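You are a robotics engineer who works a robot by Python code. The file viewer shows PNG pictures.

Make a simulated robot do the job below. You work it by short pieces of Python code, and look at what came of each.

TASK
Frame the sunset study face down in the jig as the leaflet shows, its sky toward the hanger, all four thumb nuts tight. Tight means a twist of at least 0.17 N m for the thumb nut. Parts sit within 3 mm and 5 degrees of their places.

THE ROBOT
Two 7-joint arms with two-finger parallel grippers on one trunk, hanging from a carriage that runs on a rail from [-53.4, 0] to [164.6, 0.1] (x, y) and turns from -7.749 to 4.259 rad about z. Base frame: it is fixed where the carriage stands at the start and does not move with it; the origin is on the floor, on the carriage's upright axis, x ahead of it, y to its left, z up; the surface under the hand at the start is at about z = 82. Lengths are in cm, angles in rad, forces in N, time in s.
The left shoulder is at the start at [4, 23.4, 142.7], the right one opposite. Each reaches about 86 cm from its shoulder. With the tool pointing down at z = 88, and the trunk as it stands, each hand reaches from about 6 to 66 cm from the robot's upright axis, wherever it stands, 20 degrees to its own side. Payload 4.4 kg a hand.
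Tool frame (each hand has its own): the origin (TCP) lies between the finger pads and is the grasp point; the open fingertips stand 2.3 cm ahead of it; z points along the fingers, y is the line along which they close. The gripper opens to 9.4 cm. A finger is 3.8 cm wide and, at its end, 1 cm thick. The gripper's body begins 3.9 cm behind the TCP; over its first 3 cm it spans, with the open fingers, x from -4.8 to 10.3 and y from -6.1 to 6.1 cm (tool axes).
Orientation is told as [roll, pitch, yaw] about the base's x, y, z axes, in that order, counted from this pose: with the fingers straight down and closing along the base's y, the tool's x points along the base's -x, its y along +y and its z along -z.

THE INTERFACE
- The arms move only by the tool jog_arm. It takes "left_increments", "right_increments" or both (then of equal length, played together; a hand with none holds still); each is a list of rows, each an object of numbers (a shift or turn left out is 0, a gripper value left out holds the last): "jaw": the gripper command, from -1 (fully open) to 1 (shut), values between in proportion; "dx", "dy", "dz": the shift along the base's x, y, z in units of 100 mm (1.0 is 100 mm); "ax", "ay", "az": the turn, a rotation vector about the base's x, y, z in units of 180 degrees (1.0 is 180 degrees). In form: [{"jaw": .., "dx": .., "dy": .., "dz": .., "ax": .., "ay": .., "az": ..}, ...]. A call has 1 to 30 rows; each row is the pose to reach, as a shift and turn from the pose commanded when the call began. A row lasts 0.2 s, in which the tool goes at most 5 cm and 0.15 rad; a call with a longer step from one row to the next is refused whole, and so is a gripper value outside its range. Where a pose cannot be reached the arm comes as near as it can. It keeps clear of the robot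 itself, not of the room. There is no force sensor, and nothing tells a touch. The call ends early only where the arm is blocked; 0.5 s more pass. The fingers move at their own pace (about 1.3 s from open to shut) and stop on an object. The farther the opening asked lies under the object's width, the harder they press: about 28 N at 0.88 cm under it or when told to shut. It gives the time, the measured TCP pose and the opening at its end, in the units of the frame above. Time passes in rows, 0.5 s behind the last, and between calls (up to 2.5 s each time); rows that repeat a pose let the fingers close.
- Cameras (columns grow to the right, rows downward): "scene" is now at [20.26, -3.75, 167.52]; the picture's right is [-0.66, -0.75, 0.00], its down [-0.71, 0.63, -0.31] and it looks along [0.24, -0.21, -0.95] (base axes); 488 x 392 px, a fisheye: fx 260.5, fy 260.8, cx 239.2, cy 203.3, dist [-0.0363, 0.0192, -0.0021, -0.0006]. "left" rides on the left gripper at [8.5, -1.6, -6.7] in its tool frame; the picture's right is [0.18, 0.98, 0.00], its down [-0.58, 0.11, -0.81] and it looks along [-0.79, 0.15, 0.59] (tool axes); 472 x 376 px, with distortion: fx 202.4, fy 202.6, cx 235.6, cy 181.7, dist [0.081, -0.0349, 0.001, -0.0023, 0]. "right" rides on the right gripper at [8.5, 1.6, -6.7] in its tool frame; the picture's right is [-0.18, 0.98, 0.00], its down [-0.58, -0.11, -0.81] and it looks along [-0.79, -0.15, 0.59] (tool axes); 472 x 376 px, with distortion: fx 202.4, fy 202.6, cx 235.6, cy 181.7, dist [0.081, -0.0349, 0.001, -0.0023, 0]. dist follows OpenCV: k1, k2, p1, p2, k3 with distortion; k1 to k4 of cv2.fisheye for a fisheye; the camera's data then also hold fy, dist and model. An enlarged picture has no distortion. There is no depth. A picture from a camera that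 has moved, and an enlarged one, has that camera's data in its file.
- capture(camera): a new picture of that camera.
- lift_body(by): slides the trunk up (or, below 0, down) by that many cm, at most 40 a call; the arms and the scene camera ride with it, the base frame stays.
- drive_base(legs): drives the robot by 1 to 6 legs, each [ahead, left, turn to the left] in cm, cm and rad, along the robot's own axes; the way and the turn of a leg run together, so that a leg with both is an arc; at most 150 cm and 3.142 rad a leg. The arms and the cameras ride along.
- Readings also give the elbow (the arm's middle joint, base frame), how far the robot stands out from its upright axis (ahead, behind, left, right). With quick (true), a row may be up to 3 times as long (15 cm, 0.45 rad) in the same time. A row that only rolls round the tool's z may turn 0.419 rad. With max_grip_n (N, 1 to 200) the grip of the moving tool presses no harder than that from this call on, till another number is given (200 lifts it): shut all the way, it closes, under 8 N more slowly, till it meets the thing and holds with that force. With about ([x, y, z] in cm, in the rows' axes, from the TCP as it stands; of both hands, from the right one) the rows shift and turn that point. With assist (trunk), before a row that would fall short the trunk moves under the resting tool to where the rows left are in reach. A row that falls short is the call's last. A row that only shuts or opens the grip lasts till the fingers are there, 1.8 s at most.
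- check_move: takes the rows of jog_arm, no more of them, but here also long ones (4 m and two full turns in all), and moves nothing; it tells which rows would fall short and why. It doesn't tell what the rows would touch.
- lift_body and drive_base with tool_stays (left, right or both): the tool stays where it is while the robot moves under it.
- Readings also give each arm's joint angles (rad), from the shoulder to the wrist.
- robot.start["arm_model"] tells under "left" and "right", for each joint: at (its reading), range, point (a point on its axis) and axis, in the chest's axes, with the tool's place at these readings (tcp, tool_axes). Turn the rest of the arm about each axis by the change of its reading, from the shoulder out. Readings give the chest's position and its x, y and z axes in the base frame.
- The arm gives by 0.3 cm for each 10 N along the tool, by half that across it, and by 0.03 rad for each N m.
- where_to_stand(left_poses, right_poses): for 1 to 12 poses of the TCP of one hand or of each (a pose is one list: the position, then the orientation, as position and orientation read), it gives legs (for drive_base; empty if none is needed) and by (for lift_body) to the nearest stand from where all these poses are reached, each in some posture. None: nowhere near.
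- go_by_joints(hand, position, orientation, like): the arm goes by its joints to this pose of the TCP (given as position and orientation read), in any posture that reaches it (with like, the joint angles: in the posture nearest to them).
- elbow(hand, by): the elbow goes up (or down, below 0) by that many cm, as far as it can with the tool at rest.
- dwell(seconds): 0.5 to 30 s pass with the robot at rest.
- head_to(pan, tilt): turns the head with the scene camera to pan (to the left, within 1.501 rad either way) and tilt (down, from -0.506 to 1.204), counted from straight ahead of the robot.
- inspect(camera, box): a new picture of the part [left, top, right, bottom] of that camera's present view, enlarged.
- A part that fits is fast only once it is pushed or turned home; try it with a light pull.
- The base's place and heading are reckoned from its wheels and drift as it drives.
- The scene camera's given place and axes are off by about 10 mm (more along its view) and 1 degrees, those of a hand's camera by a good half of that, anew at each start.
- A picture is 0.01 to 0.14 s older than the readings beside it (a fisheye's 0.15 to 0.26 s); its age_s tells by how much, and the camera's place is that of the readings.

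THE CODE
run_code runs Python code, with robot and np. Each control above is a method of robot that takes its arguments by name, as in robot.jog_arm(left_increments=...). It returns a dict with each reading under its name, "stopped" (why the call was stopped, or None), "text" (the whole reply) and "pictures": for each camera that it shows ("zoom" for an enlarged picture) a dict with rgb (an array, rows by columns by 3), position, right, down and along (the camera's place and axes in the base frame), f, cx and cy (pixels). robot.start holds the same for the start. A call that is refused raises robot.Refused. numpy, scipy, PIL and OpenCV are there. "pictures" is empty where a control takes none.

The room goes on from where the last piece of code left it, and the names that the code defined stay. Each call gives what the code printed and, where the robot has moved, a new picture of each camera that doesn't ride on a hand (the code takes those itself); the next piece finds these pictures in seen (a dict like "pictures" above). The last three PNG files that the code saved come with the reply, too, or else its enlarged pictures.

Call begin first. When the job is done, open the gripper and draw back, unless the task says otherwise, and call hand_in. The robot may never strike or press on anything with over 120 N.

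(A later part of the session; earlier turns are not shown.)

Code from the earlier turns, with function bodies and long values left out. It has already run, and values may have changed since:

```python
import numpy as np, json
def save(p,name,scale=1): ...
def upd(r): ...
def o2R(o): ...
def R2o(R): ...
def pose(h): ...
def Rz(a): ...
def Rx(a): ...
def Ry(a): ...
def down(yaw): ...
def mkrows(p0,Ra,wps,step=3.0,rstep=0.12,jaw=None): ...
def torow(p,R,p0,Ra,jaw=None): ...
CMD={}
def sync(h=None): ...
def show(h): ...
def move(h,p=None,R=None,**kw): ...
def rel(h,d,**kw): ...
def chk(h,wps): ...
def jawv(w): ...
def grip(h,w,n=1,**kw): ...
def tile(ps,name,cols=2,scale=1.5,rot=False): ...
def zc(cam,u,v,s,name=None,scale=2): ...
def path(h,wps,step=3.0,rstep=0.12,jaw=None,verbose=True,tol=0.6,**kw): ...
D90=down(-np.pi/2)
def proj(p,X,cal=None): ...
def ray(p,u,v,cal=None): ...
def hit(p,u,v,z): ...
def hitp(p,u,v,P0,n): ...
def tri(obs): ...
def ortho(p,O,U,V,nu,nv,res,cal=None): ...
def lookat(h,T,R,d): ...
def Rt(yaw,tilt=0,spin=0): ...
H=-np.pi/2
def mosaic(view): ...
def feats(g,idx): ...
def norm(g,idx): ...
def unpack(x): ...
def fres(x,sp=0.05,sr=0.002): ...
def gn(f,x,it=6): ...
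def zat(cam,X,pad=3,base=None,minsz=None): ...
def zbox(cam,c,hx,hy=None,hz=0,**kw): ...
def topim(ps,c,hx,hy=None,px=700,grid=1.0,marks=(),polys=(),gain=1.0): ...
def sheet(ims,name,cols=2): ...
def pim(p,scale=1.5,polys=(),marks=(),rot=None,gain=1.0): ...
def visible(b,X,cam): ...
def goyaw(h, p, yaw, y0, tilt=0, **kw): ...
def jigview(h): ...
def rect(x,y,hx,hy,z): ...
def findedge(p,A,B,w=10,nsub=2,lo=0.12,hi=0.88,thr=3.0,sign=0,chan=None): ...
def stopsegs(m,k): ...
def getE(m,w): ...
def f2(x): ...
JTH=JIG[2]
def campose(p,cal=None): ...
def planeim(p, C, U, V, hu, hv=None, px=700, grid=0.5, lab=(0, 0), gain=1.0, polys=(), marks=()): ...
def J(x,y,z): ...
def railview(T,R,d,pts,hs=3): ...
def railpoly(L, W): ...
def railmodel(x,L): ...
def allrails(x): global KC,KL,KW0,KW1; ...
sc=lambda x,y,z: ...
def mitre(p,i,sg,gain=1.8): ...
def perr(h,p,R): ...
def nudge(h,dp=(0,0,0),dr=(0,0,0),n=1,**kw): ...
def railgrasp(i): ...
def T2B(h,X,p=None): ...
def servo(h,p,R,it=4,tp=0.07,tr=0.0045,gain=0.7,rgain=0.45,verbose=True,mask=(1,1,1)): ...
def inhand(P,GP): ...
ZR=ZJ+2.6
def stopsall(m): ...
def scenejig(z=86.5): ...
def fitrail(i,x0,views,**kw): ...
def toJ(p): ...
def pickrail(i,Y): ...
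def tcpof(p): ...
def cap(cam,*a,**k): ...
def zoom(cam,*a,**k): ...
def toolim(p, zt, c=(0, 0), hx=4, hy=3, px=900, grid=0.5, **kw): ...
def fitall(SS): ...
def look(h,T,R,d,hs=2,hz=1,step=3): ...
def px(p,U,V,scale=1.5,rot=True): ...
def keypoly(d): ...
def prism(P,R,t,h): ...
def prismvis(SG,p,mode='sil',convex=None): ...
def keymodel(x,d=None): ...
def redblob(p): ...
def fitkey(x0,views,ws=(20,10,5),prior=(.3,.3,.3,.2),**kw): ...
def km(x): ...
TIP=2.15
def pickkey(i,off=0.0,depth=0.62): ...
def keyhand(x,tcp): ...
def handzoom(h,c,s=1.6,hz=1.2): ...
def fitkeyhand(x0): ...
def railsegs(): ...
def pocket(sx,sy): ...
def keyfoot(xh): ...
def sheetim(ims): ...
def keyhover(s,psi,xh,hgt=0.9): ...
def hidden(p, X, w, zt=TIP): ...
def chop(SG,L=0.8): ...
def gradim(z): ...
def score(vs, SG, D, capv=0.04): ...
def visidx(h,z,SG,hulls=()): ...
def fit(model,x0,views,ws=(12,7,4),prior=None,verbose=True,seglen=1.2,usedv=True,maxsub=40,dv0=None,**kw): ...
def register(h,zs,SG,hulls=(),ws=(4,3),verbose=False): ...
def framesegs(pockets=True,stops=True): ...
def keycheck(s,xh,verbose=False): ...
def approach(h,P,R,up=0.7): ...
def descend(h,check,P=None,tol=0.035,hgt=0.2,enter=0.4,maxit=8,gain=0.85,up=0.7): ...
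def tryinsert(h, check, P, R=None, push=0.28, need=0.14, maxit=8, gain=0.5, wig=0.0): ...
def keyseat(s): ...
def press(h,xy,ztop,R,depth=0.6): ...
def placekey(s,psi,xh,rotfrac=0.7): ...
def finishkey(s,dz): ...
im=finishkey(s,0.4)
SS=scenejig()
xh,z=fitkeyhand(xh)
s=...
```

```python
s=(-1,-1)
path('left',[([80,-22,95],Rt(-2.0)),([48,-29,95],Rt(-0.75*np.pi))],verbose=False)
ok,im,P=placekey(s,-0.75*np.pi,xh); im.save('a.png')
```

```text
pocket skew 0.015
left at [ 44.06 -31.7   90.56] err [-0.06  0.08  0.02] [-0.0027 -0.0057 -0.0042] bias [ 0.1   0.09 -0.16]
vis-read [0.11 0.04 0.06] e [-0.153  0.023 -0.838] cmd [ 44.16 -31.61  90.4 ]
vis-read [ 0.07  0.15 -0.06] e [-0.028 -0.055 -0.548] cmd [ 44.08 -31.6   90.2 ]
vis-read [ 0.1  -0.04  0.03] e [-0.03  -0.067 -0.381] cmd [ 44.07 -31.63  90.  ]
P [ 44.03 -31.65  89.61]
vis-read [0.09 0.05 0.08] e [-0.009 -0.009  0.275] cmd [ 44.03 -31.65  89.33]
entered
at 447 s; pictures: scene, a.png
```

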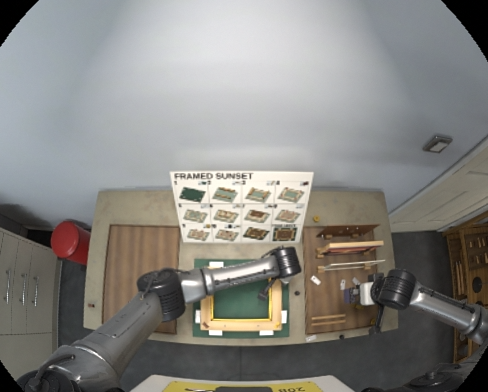

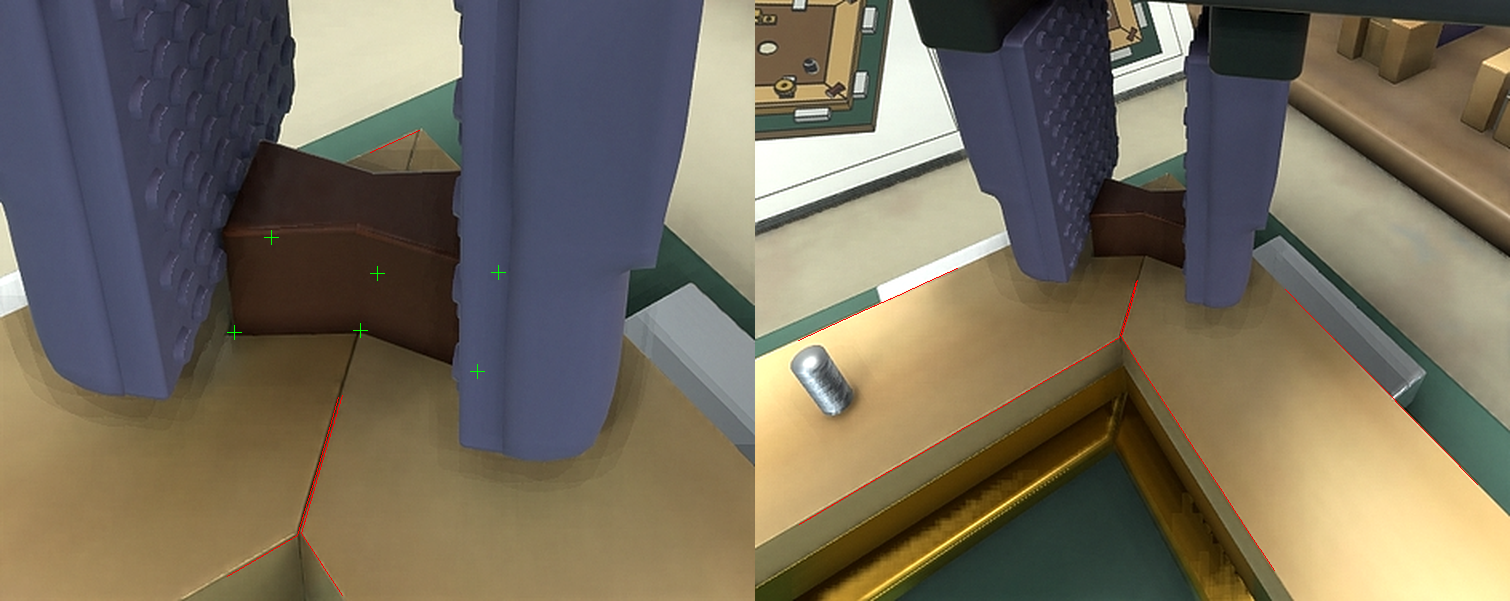

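```python
nudge('left',[0,0,-0.5],n=3); nudge('left',[-0.08,0.2,0],n=3); e,im=keycheck(s,xh)
im=finishkey(s,0.05); im.save('a.png')
path('left',[([48,-29,95],CMD['left'][1]),([88,-20,95],Rt(-2.0)),([108,-16,95],D90)],verbose=False)
SS=scenejig(); XR=fitall(SS)
xh=pickkey(3,off=0.0); xh,z=fitkeyhand(xh)
sheet([pim(z,1.0,gain=2,rot=True),pim(z,1.0,gain=2,rot=True,polys=keyhand(xh,z['tcp']))],'b.png')
topim(SS,J(0,0,ZR),16,13.5,px=1200,grid=2,polys=railsegs()).save('c.png')
for s in [(1,1),(1,-1),(-1,1),(-1,-1)]: print(s,toJ(pocket(*s)[0]).round(3),pocket(*s)[2:])
```

```text
vis-read [0.15 0.07 0.07] e [ 0.006 -0.094  0.778] cmd [ 43.95 -31.45  88.83]
vis-read [0.15 0.05 0.07] e [ 0.007 -0.089  0.782] cmd [ 43.95 -31.45  88.78]
left grip 3.0 None
left grip 0.0 None
press: tcp above top [np.float64(2.5), np.float64(2.2), np.float64(2.15), np.float64(2.15)]
fit n 48 med 0.21 p90 0.4 [0.]
scene dv [ 0.0152 -0.0068  0.0348  0.     -0.0004  0.0001]
1 [ -0.011 -10.868] 0.0013
3 [-0.086 10.928] -0.0002
2 [-13.432  -0.004] -0.001
0 [13.333  0.056] 0.0062
left grip 3.6 None
left at [113.21 -15.14  86.58] err [ 0.14  0.19 -0.06] [-0.0023  0.0038  0.0005] bias [ 0.21  0.22 -0.19]
left at [113.35 -15.16  85.32] err [-0.    0.21 -0.  ] [ 0.0034 -0.0048  0.0005] bias [ 0.19  0.17 -0.23]
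left grip 2.49 None
left grip 2.08 None
left p [113.28 -14.97  90.04] o [-0.005 -0.001 -1.498] w 2.08 q [ 0.13  1.37 -1.42  1.53  1.07 -0.32  0.57] t 474.9
fit n 24 med 0.38 p90 1.57 [ 0.003  0.023  1.638 -0.002  0.02   0.003]
(1, 1) [11.651  9.289] (np.float64(2.237130732419114), np.float64(2.3543713061731593))
(1, -1) [11.74  -9.202] (np.float64(2.2797246914918032), np.float64(-2.350639749525647))
(-1, 1) [-11.808   9.263] (np.float64(2.2589248319918456), np.float64(0.8195951244053878))
(-1, -1) [-11.779  -9.245] (np.float64(2.2813947386335407), np.float64(-0.7691677363218579))
at 475 s; pictures: scene, a.png, b.png, c.png
```

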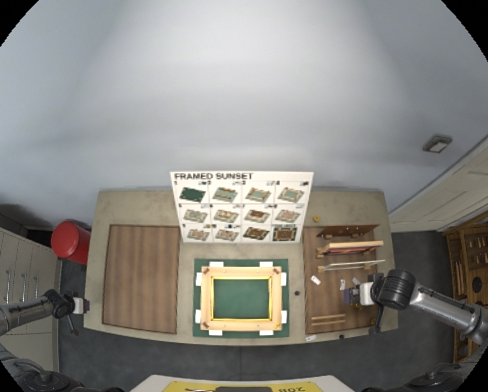

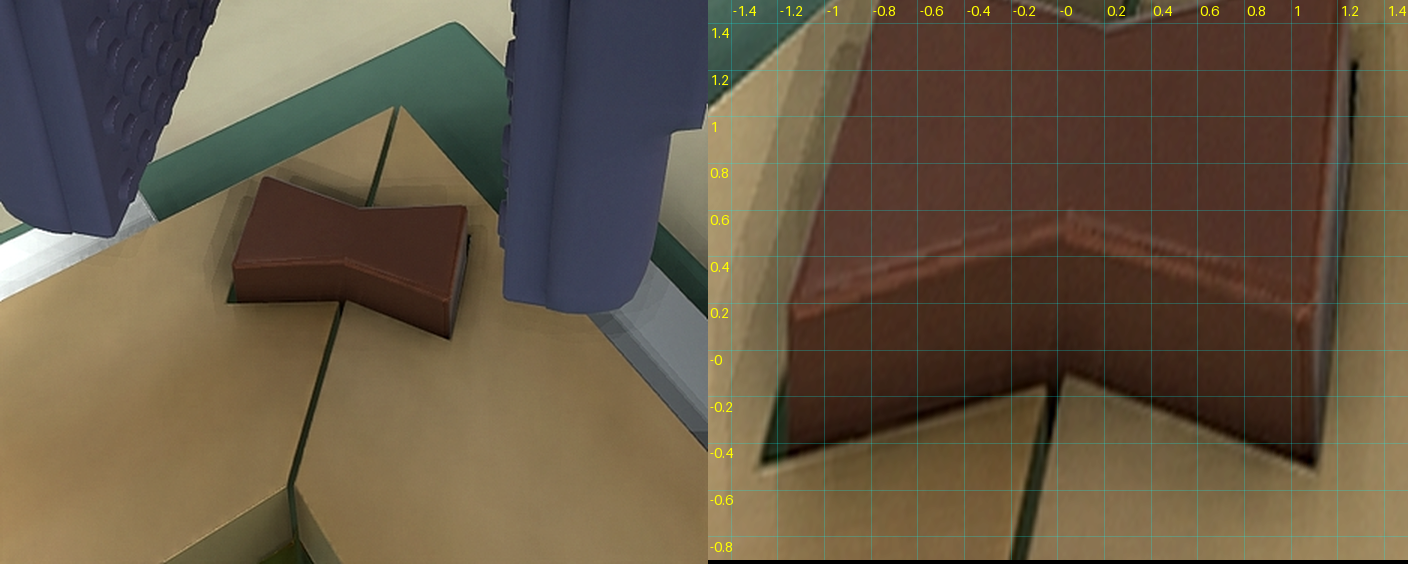

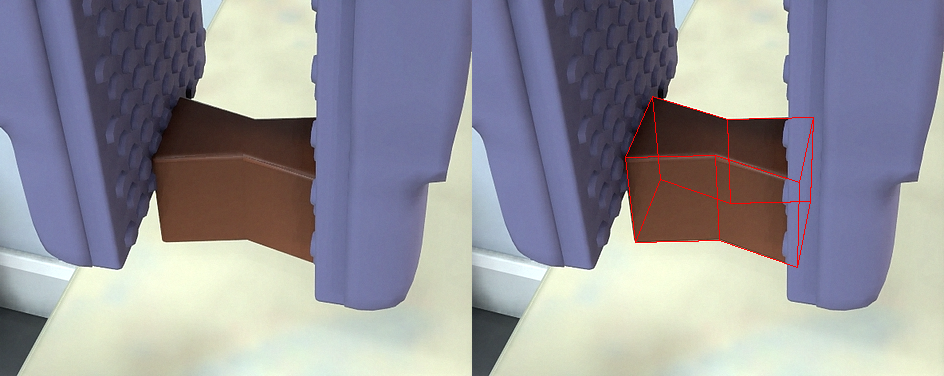

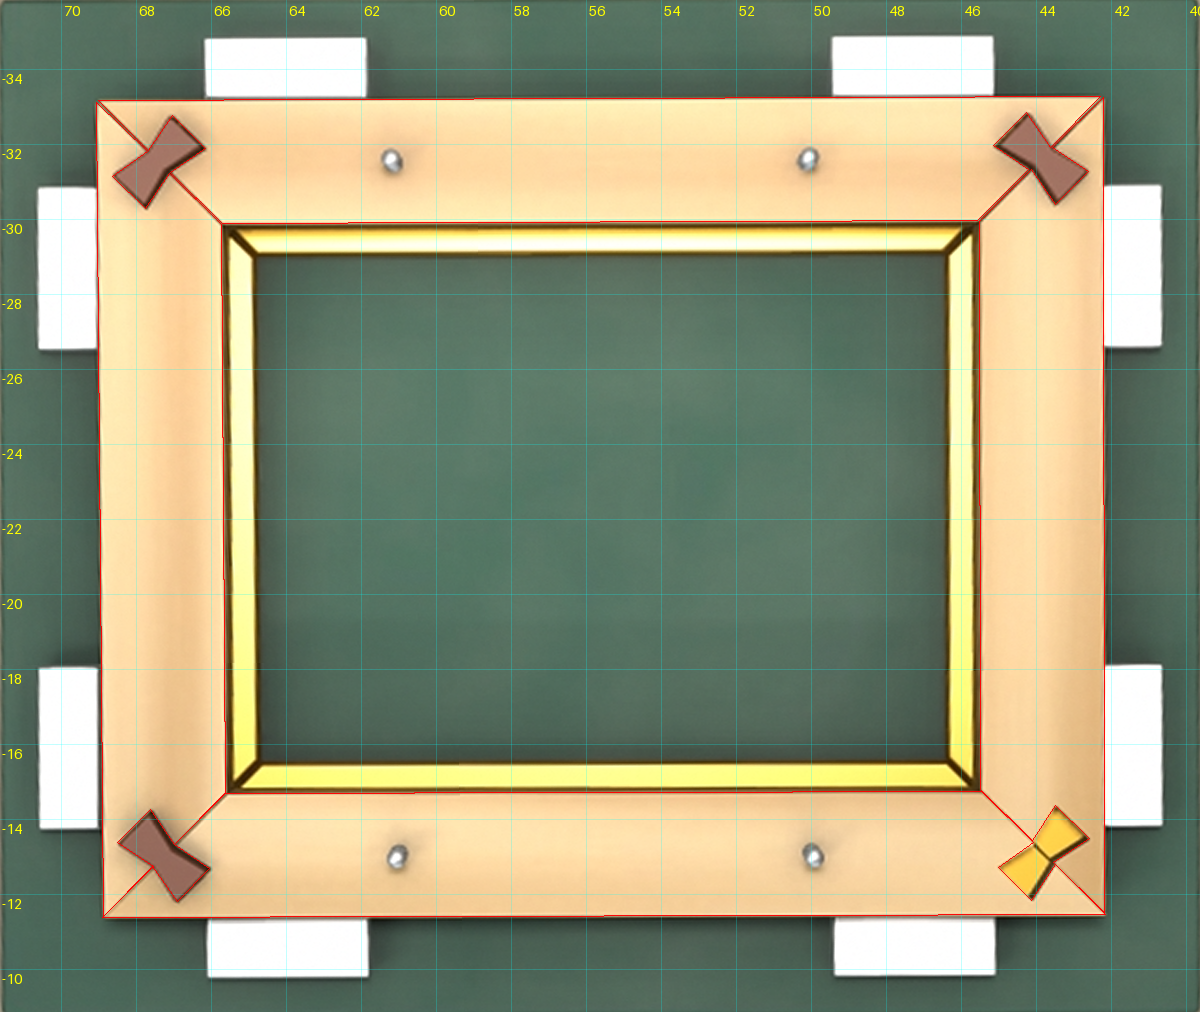

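```python
s=(-1,1)
path('left',[([100,-20,95],D90),([80,-22,95],Rt(-2.4)),([50,-17,95],Rt(-1.25*np.pi))],verbose=False)
ok,im,P=placekey(s,-1.25*np.pi,xh); im.save('a.png')
```

```text
pocket skew 0.032
left at [ 43.84 -13.12  90.4 ] err [-0.02  0.05  0.14] [-0.0001  0.0028 -0.0062] bias [ 0.15  0.17 -0.03]
vis-read [0.07 0.01 0.07] e [-0.099  0.03  -0.731] cmd [ 43.99 -12.95  90.37]
vis-read [-0.02 -0.09 -0.01] e [-0.104  0.02  -0.503] cmd [ 43.94 -12.94  90.17]
vis-read [0.11 0.   0.01] e [-0.023  0.054 -0.364] cmd [ 43.88 -12.93  89.97]
P [ 43.86 -12.9   89.64]
vis-read [ 0.08 -0.09  0.08] e [ 0.084 -0.048  0.122] cmd [ 43.86 -12.9   89.36]
vis-read [ 0.02 -0.05 -0.03] e [-0.039 -0.047  0.067] cmd [ 43.9  -12.93  89.36]
vis-read [ 0.01 -0.05 -0.03] e [-0.014 -0.041  0.086] cmd [ 43.88 -12.95  89.36]
vis-read [ 0.16 -0.14 -0.07] e [ 0.021 -0.034  0.116] cmd [ 43.88 -12.97  89.36]
vis-read [ 0.15 -0.13 -0.09] e [ 0.037 -0.031  0.138] cmd [ 43.89 -12.99  89.36]
vis-read [ 0.07  0.07 -0.01] e [-0.046  0.023  0.076] cmd [ 43.9  -13.01  89.36]
vis-read [-0.02 -0.05  0.07] e [-0.1   -0.092  0.051] cmd [ 43.88 -12.99  89.36]
vis-read [ 0.05 -0.11  0.05] e [-0.018  0.079  0.036] cmd [ 43.83 -13.04  89.36]
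at 500 s; pictures: scene, a.png
```

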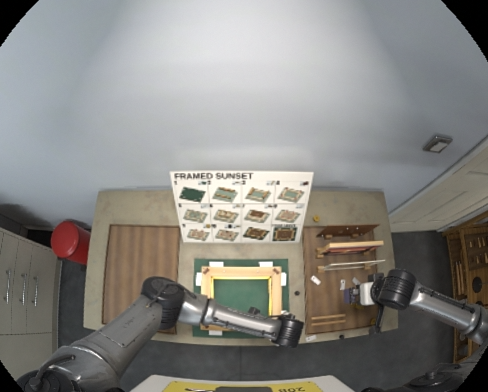

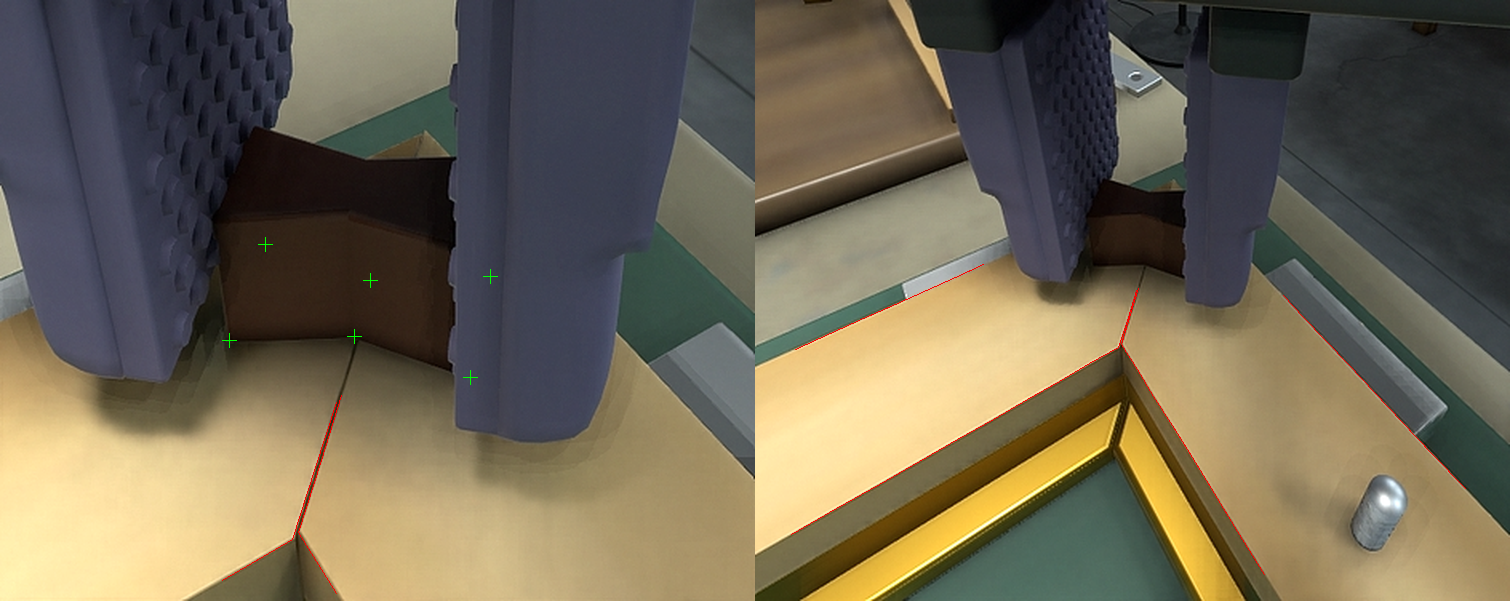

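```python
nudge('left',[0,0,1.3],n=3)
xh2,z=fitkeyhand(xh); xh=xh2
e,im0=keycheck(s,xh)
ok,im,P=tryinsert('left',lambda:keycheck(s,xh),[43.885,-12.975,89.6],push=0.36,need=0.22,maxit=6,gain=0.35); sheet([im0,im],'a.png',1)
```

```text
fit n 15 med 0.12 p90 0.7 [ 0.013  0.01   1.645  0.001  0.006 -0.001]
vis-read [ 0.06 -0.03  0.03] e [ 0.034 -0.029 -1.226] cmd [ 43.83 -13.04  90.66]
vis-read [0.03 0.08 0.17] e [ 0.035 -0.047  0.313] cmd [ 43.88 -12.98  89.24]
entered
at 502 s; pictures: scene, a.png
```

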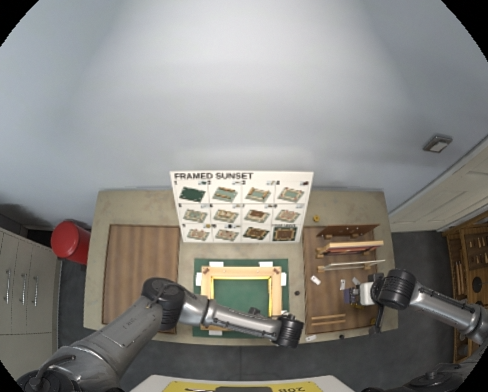

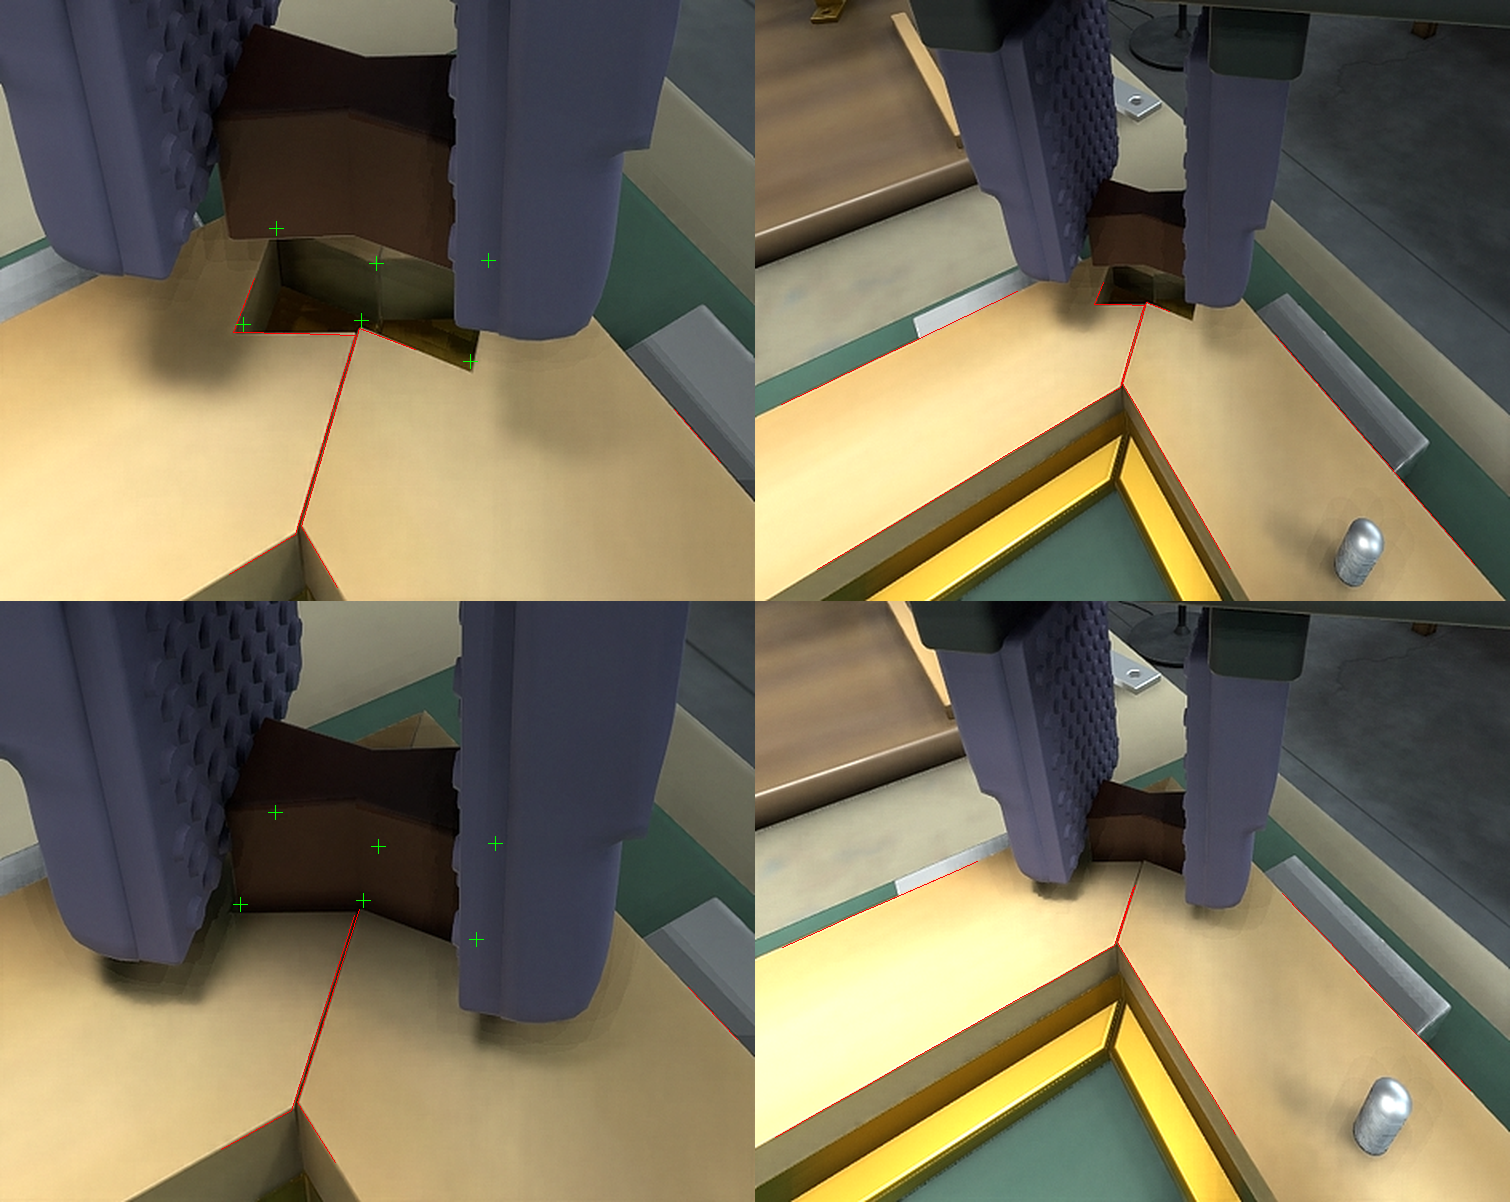

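```python
im=finishkey(s,0.55); im.save('a.png')
path('left',[([48,-16,96],CMD['left'][1]),([80,-22,98],Rt(-2.4)),([90,-26,98],D90)],verbose=False)
SS=scenejig(); XR=fitall(SS)
topim(SS,J(0,0,ZR),16,13.5,px=1200,grid=2).save('b.png')
b=cap('scene'); SP=[zbox('scene',[x,y,92],8,8,4,base=b) for x in (12,26) for y in (-38,)]
show('right')
FV=[]
def multi(h,pts,hs,hz=None):
    upd(robot.dwell(seconds=0.5)); b=cap(h); return [zbox(h,q,hs,hs,hz or hs,base=b) for q in pts]
move('right',[19,-16,103],Rt(H,0.45)); b=cap('right','c.png',2,rot=True)
```

```text
vis-read [-0.06  0.03  0.13] e [ 0.044 -0.048  0.958] cmd [ 43.88 -12.98  88.69]
left grip 2.98 None
left grip 0.0 None
press: tcp above top [np.float64(2.56), np.float64(2.25), np.float64(2.11), np.float64(2.11)]
fit n 48 med 0.21 p90 0.49 [0.]
scene dv [ 0.001  -0.0055  0.002  -0.0004 -0.0003  0.0001]
1 [ -0.002 -10.869] 0.0012
3 [-0.02  10.916] 0.0005
2 [-13.409  -0.018] -0.0015
0 [13.362  0.031] 0.0028
right p [ 22.14 -21.75 107.96] o [-0.004 -0.002 -1.57 ] w 9.42 q [-0.13  1.3  -0.71  2.41  0.73 -1.29  1.05] t 516.2
right p [ 18.99 -15.93 102.8 ] o [-0.003 -0.45  -1.569] w 9.42 q [-0.58  1.38 -0.76  2.34 -0.3  -0.89  1.62] t 517.4
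at 517 s; pictures: scene, a.png, b.png, c.png
```

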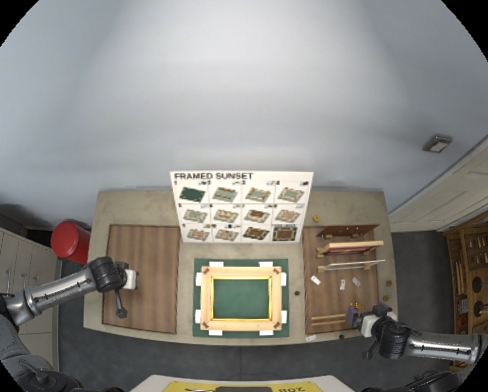

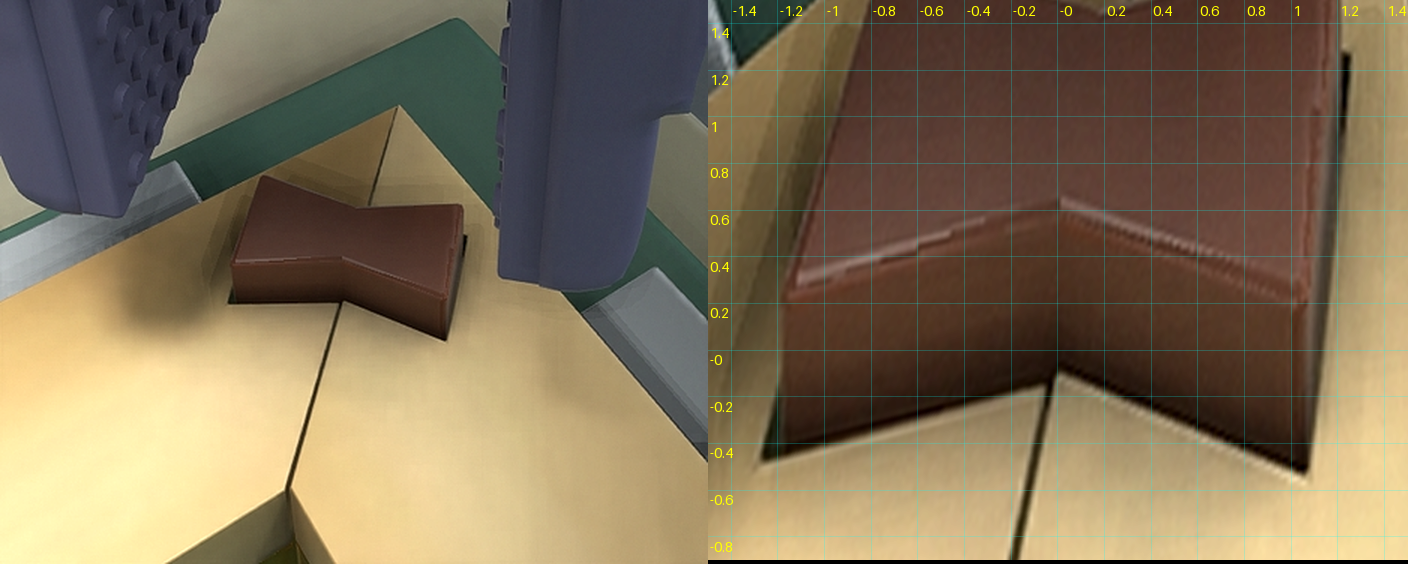

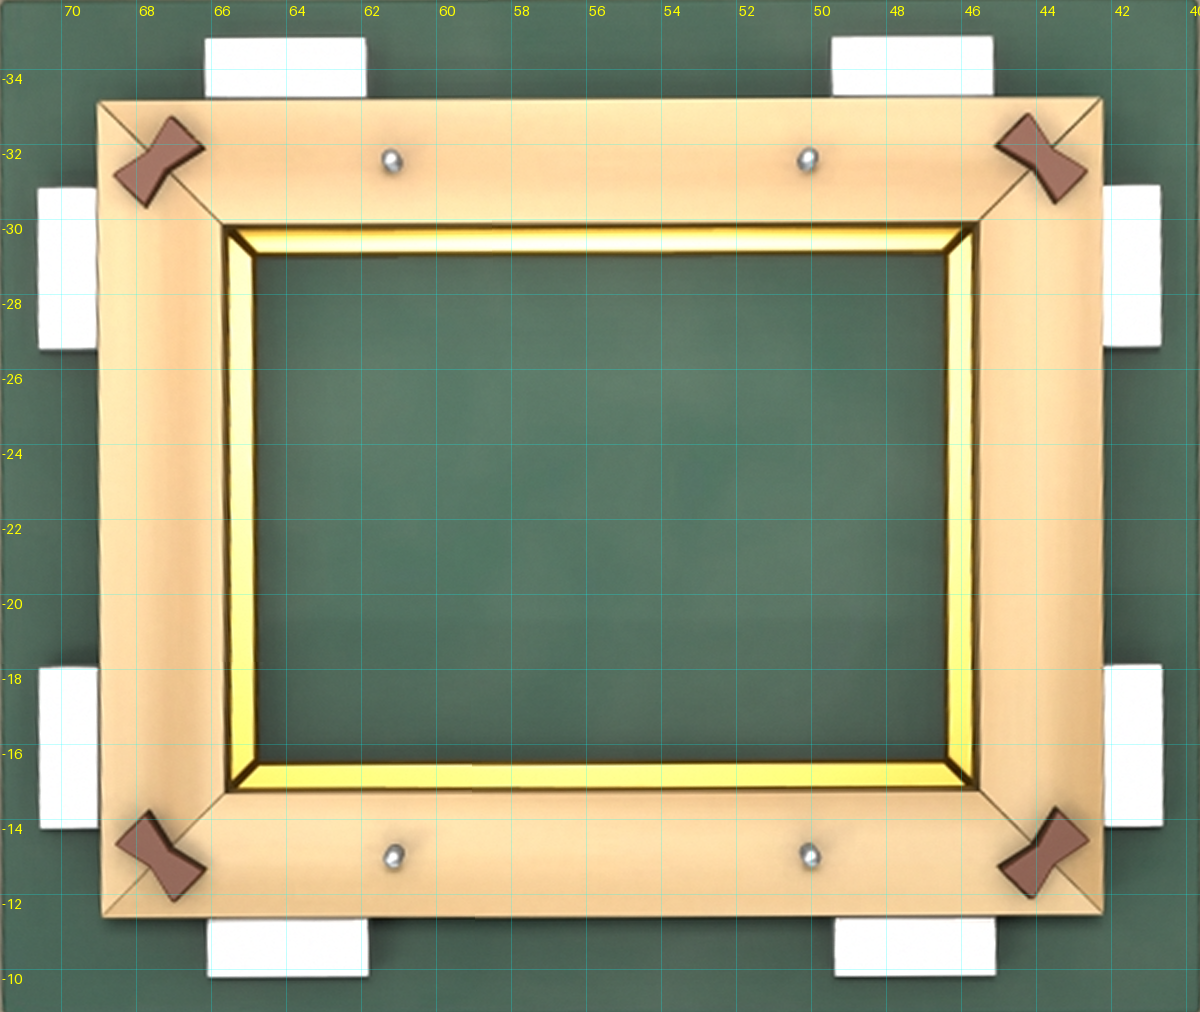

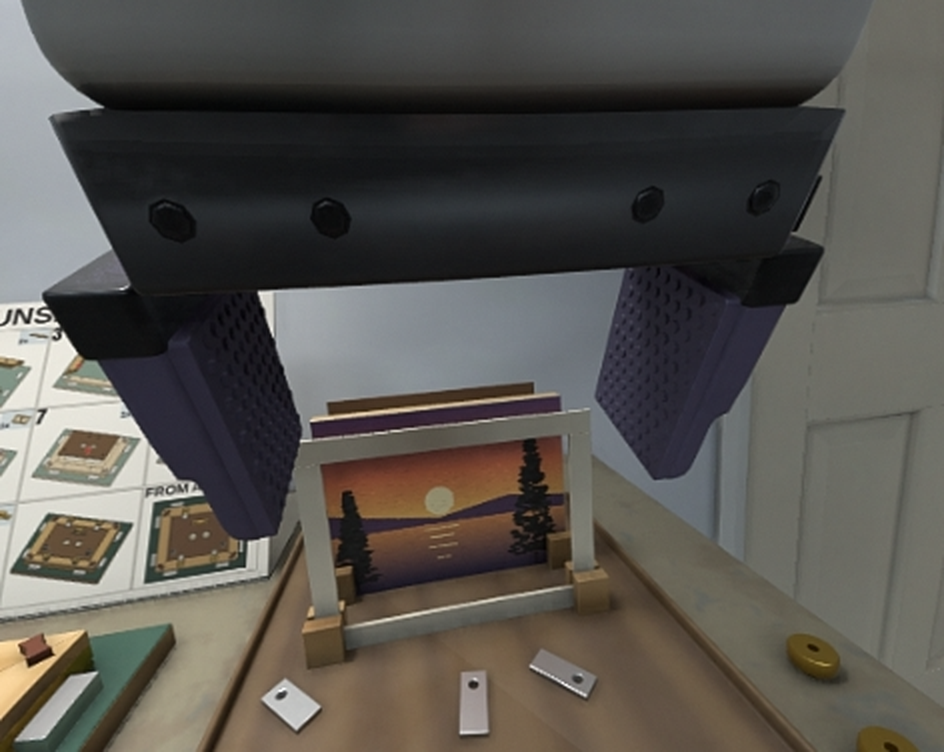

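```python
FV=[[zoom('right',[165,20,335,175])]]
move('right',[20,-26,106],Rt(H,0.0),verbose=False); upd(robot.dwell(seconds=0.5)); FV.append([zoom('right',[120,0,360,191])])
path('right',[([18,-36,108],Rt(-0.8)),([12,-38,106],Rt(0,0.0))],verbose=False); upd(robot.dwell(seconds=0.5)); FV.append([zoom('right',[130,0,380,200])])
save(FV[0][0],'a.png',2.5); save(FV[1][0],'b.png',2.5); save(FV[2][0],'c.png',2.5)
```

```text
at 523 s; pictures: scene, a.png, b.png, c.png
```

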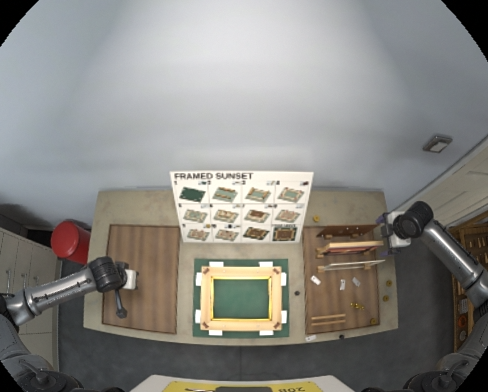

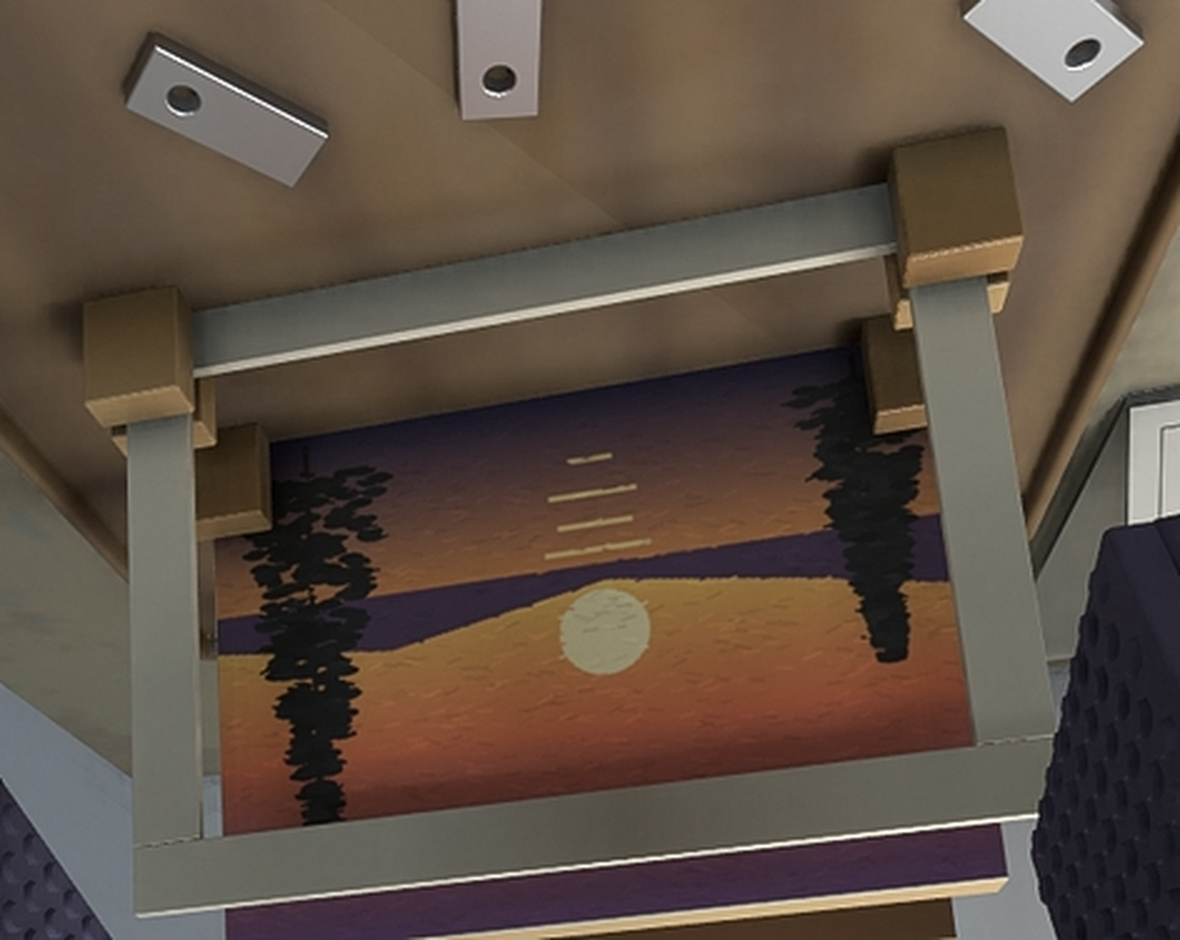

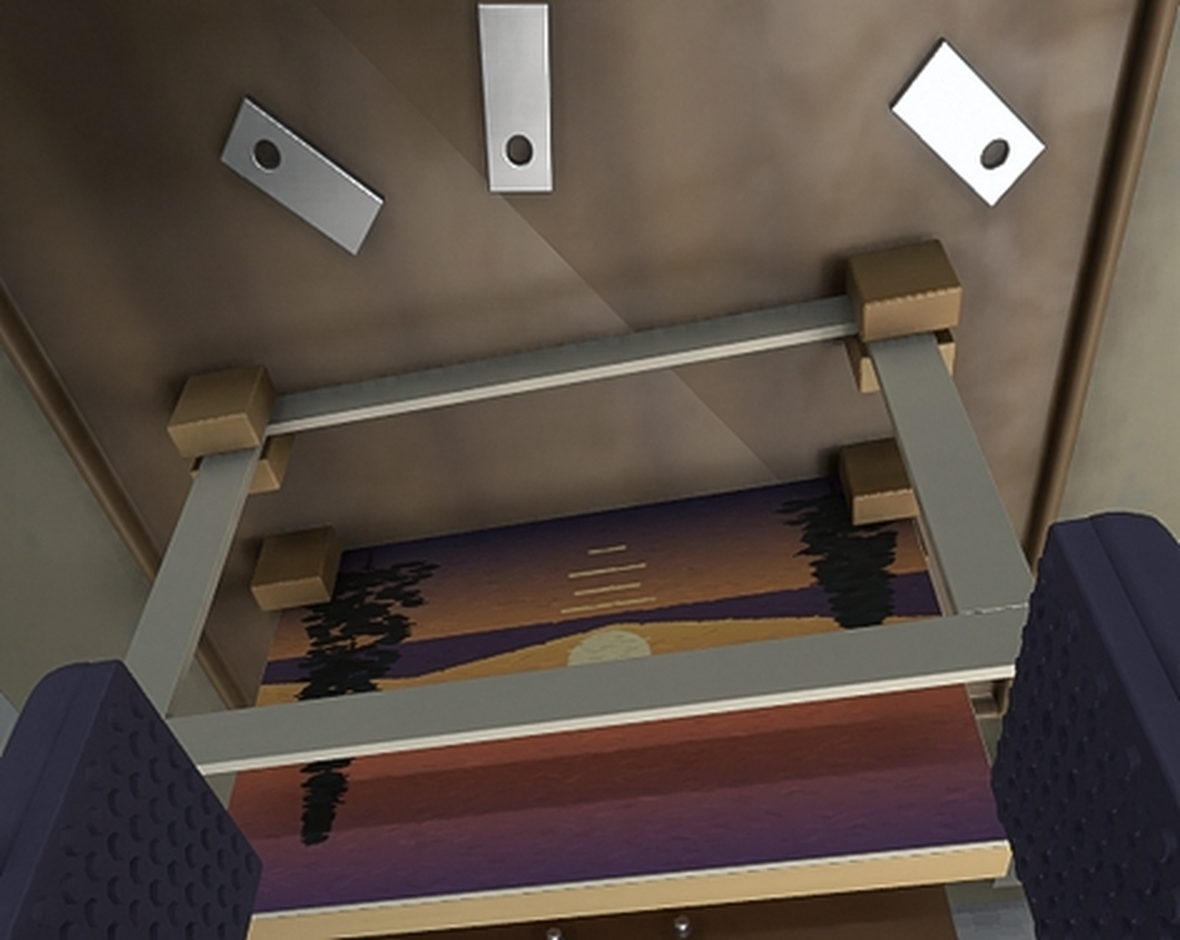

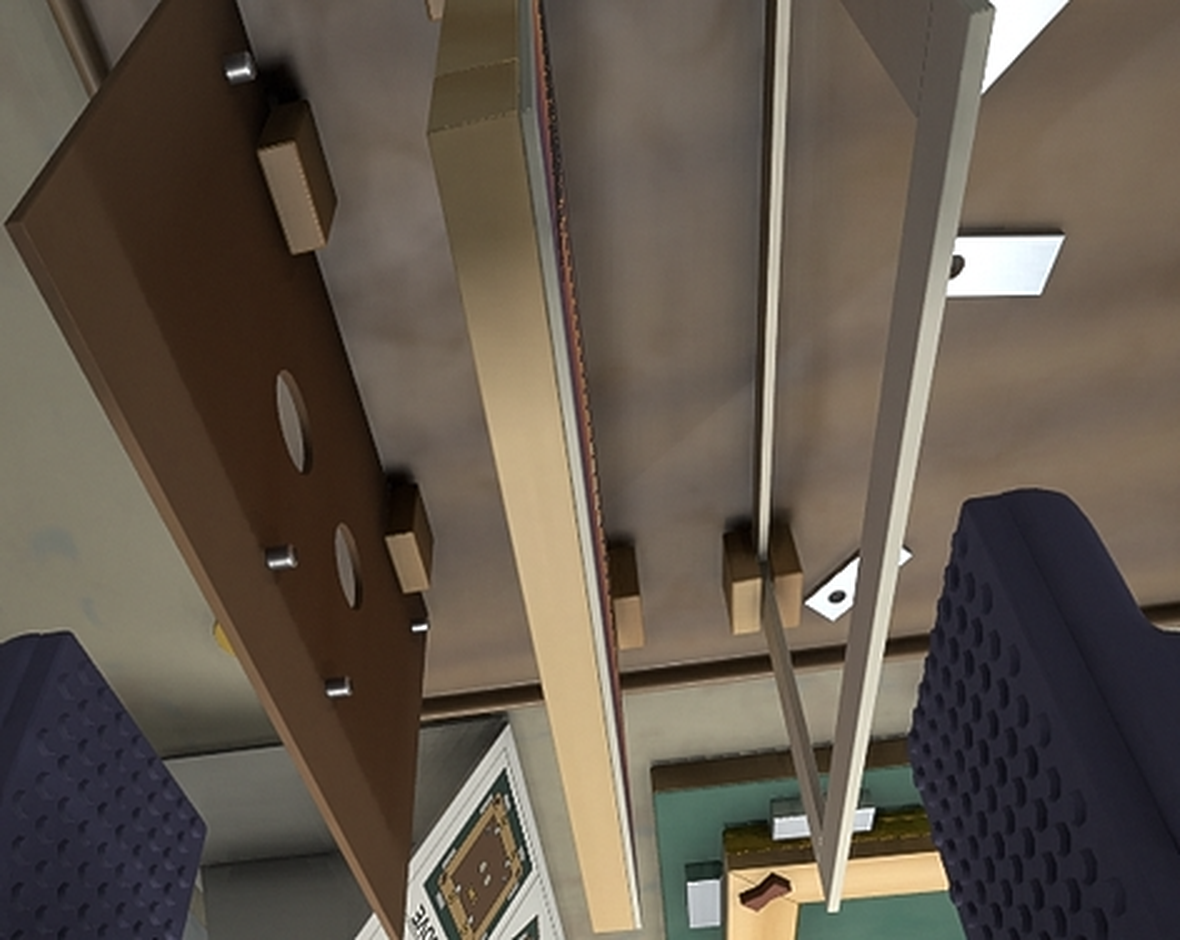

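```python
A,B,C=FV[0][0],FV[1][0],FV[2][0]
q=lambda p,U,V:px(p,U,V,2.5,False)
print('canvas front +x',tri([q(A,1005,879),q(B,1008,843),q(C,640,928)]))
print('canvas back +x',tri([q(B,1008,876),q(C,591,932)]))
print('spacer -x',tri([q(A,135,913),q(C,993,8)]))
sheet([pim(p,1.6) for p in SP],'a.png')
for n,(U,V) in dict(board_top=(8,222),canv_back=(428,133),canv_front=(535,108),sp_far=(833,910)).items(): print(n,hit(*q(C,U,V),97.6).round(2))
for n,(U,V) in dict(sp_bot1=(200,310),sp_bot2=(885,183),cv_bot1=(275,442),cv_bot2=(850,348)).items(): print(n,hit(*q(A,U,V),82.6).round(2))
```

```text
canvas front +x (array([ 28.02793849, -37.32963196,  97.6079653 ]), [0.072, 0.099, 0.169])
canvas back +x (array([ 28.26246334, -38.75608212,  97.54196801]), [0.1, 0.1])
spacer -x (array([  8.17559478, -31.85793492,  97.53804537]), [0.089, 0.089])
board_top [  8.25 -44.69  97.6 ]
canv_back [  8.27 -38.76  97.6 ]
canv_front [  8.25 -37.37  97.6 ]
sp_far [ 28.29 -31.99  97.6 ]
sp_bot1 [ 10.04 -31.77  82.6 ]
sp_bot2 [ 26.26 -31.76  82.6 ]
cv_bot1 [ 10.01 -37.28  82.6 ]
cv_bot2 [ 26.05 -37.35  82.6 ]
at 523 s; pictures: a.png
```

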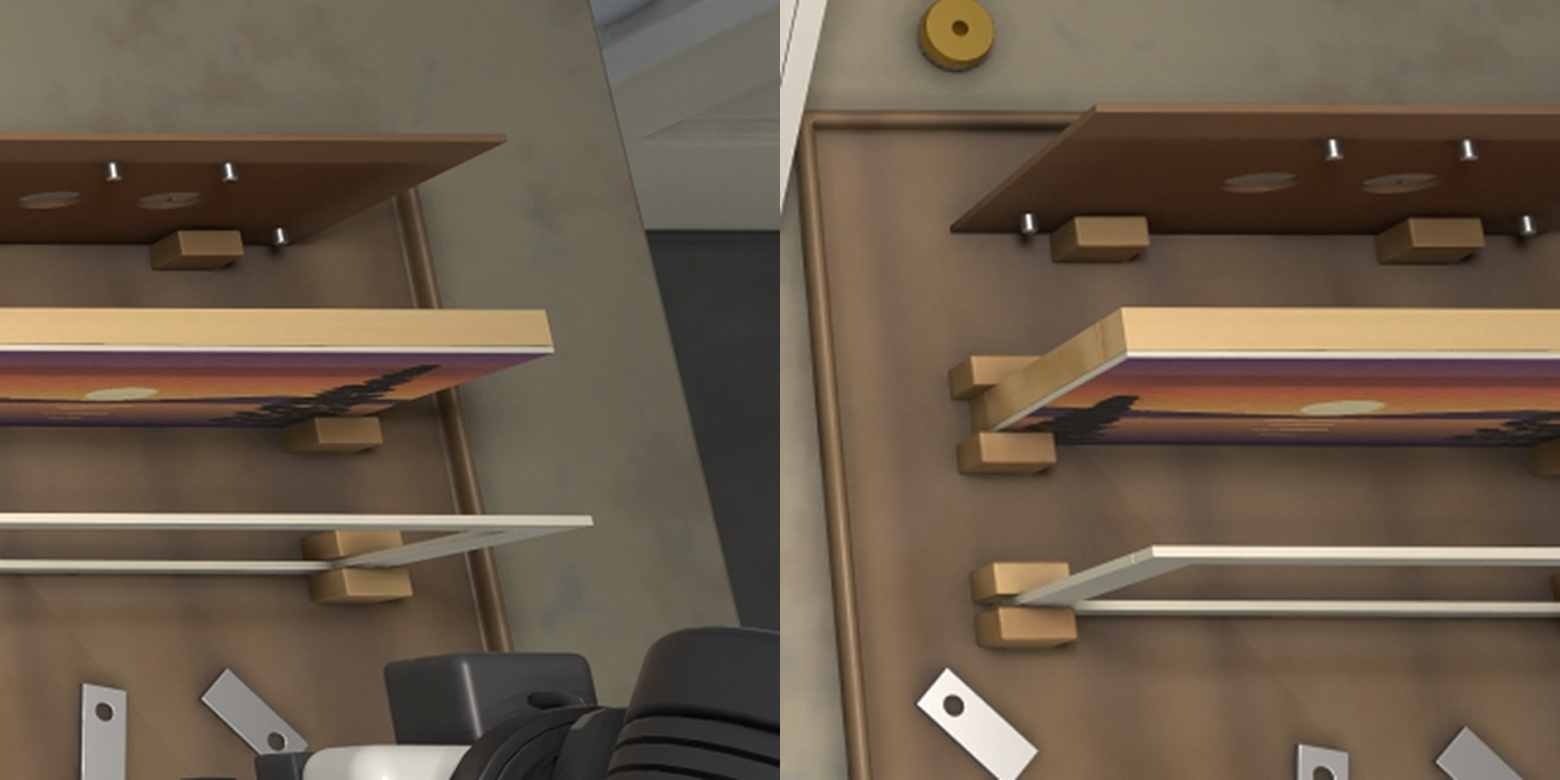

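```python
planeim(A,[18.2,-31.82,90.1],[-1,0,0],[0,0,1],11,8.5,px=1100,lab=(0,0),grid=1,gain=1.3).save('a.png')
planeim(C,[18.2,-44.39,90.1],[-1,0,0],[0,0,1],11,8.5,px=1100,lab=(0,0),grid=1,gain=2).save('b.png')
move('right',[12,-44,106.5],Rt(0.5,0.0),verbose=False); upd(robot.dwell(seconds=0.5)); D=zoom('right',[130,0,400,215],'c.png',2.5)
```

```text
at 525 s; pictures: scene, a.png, b.png, c.png
```

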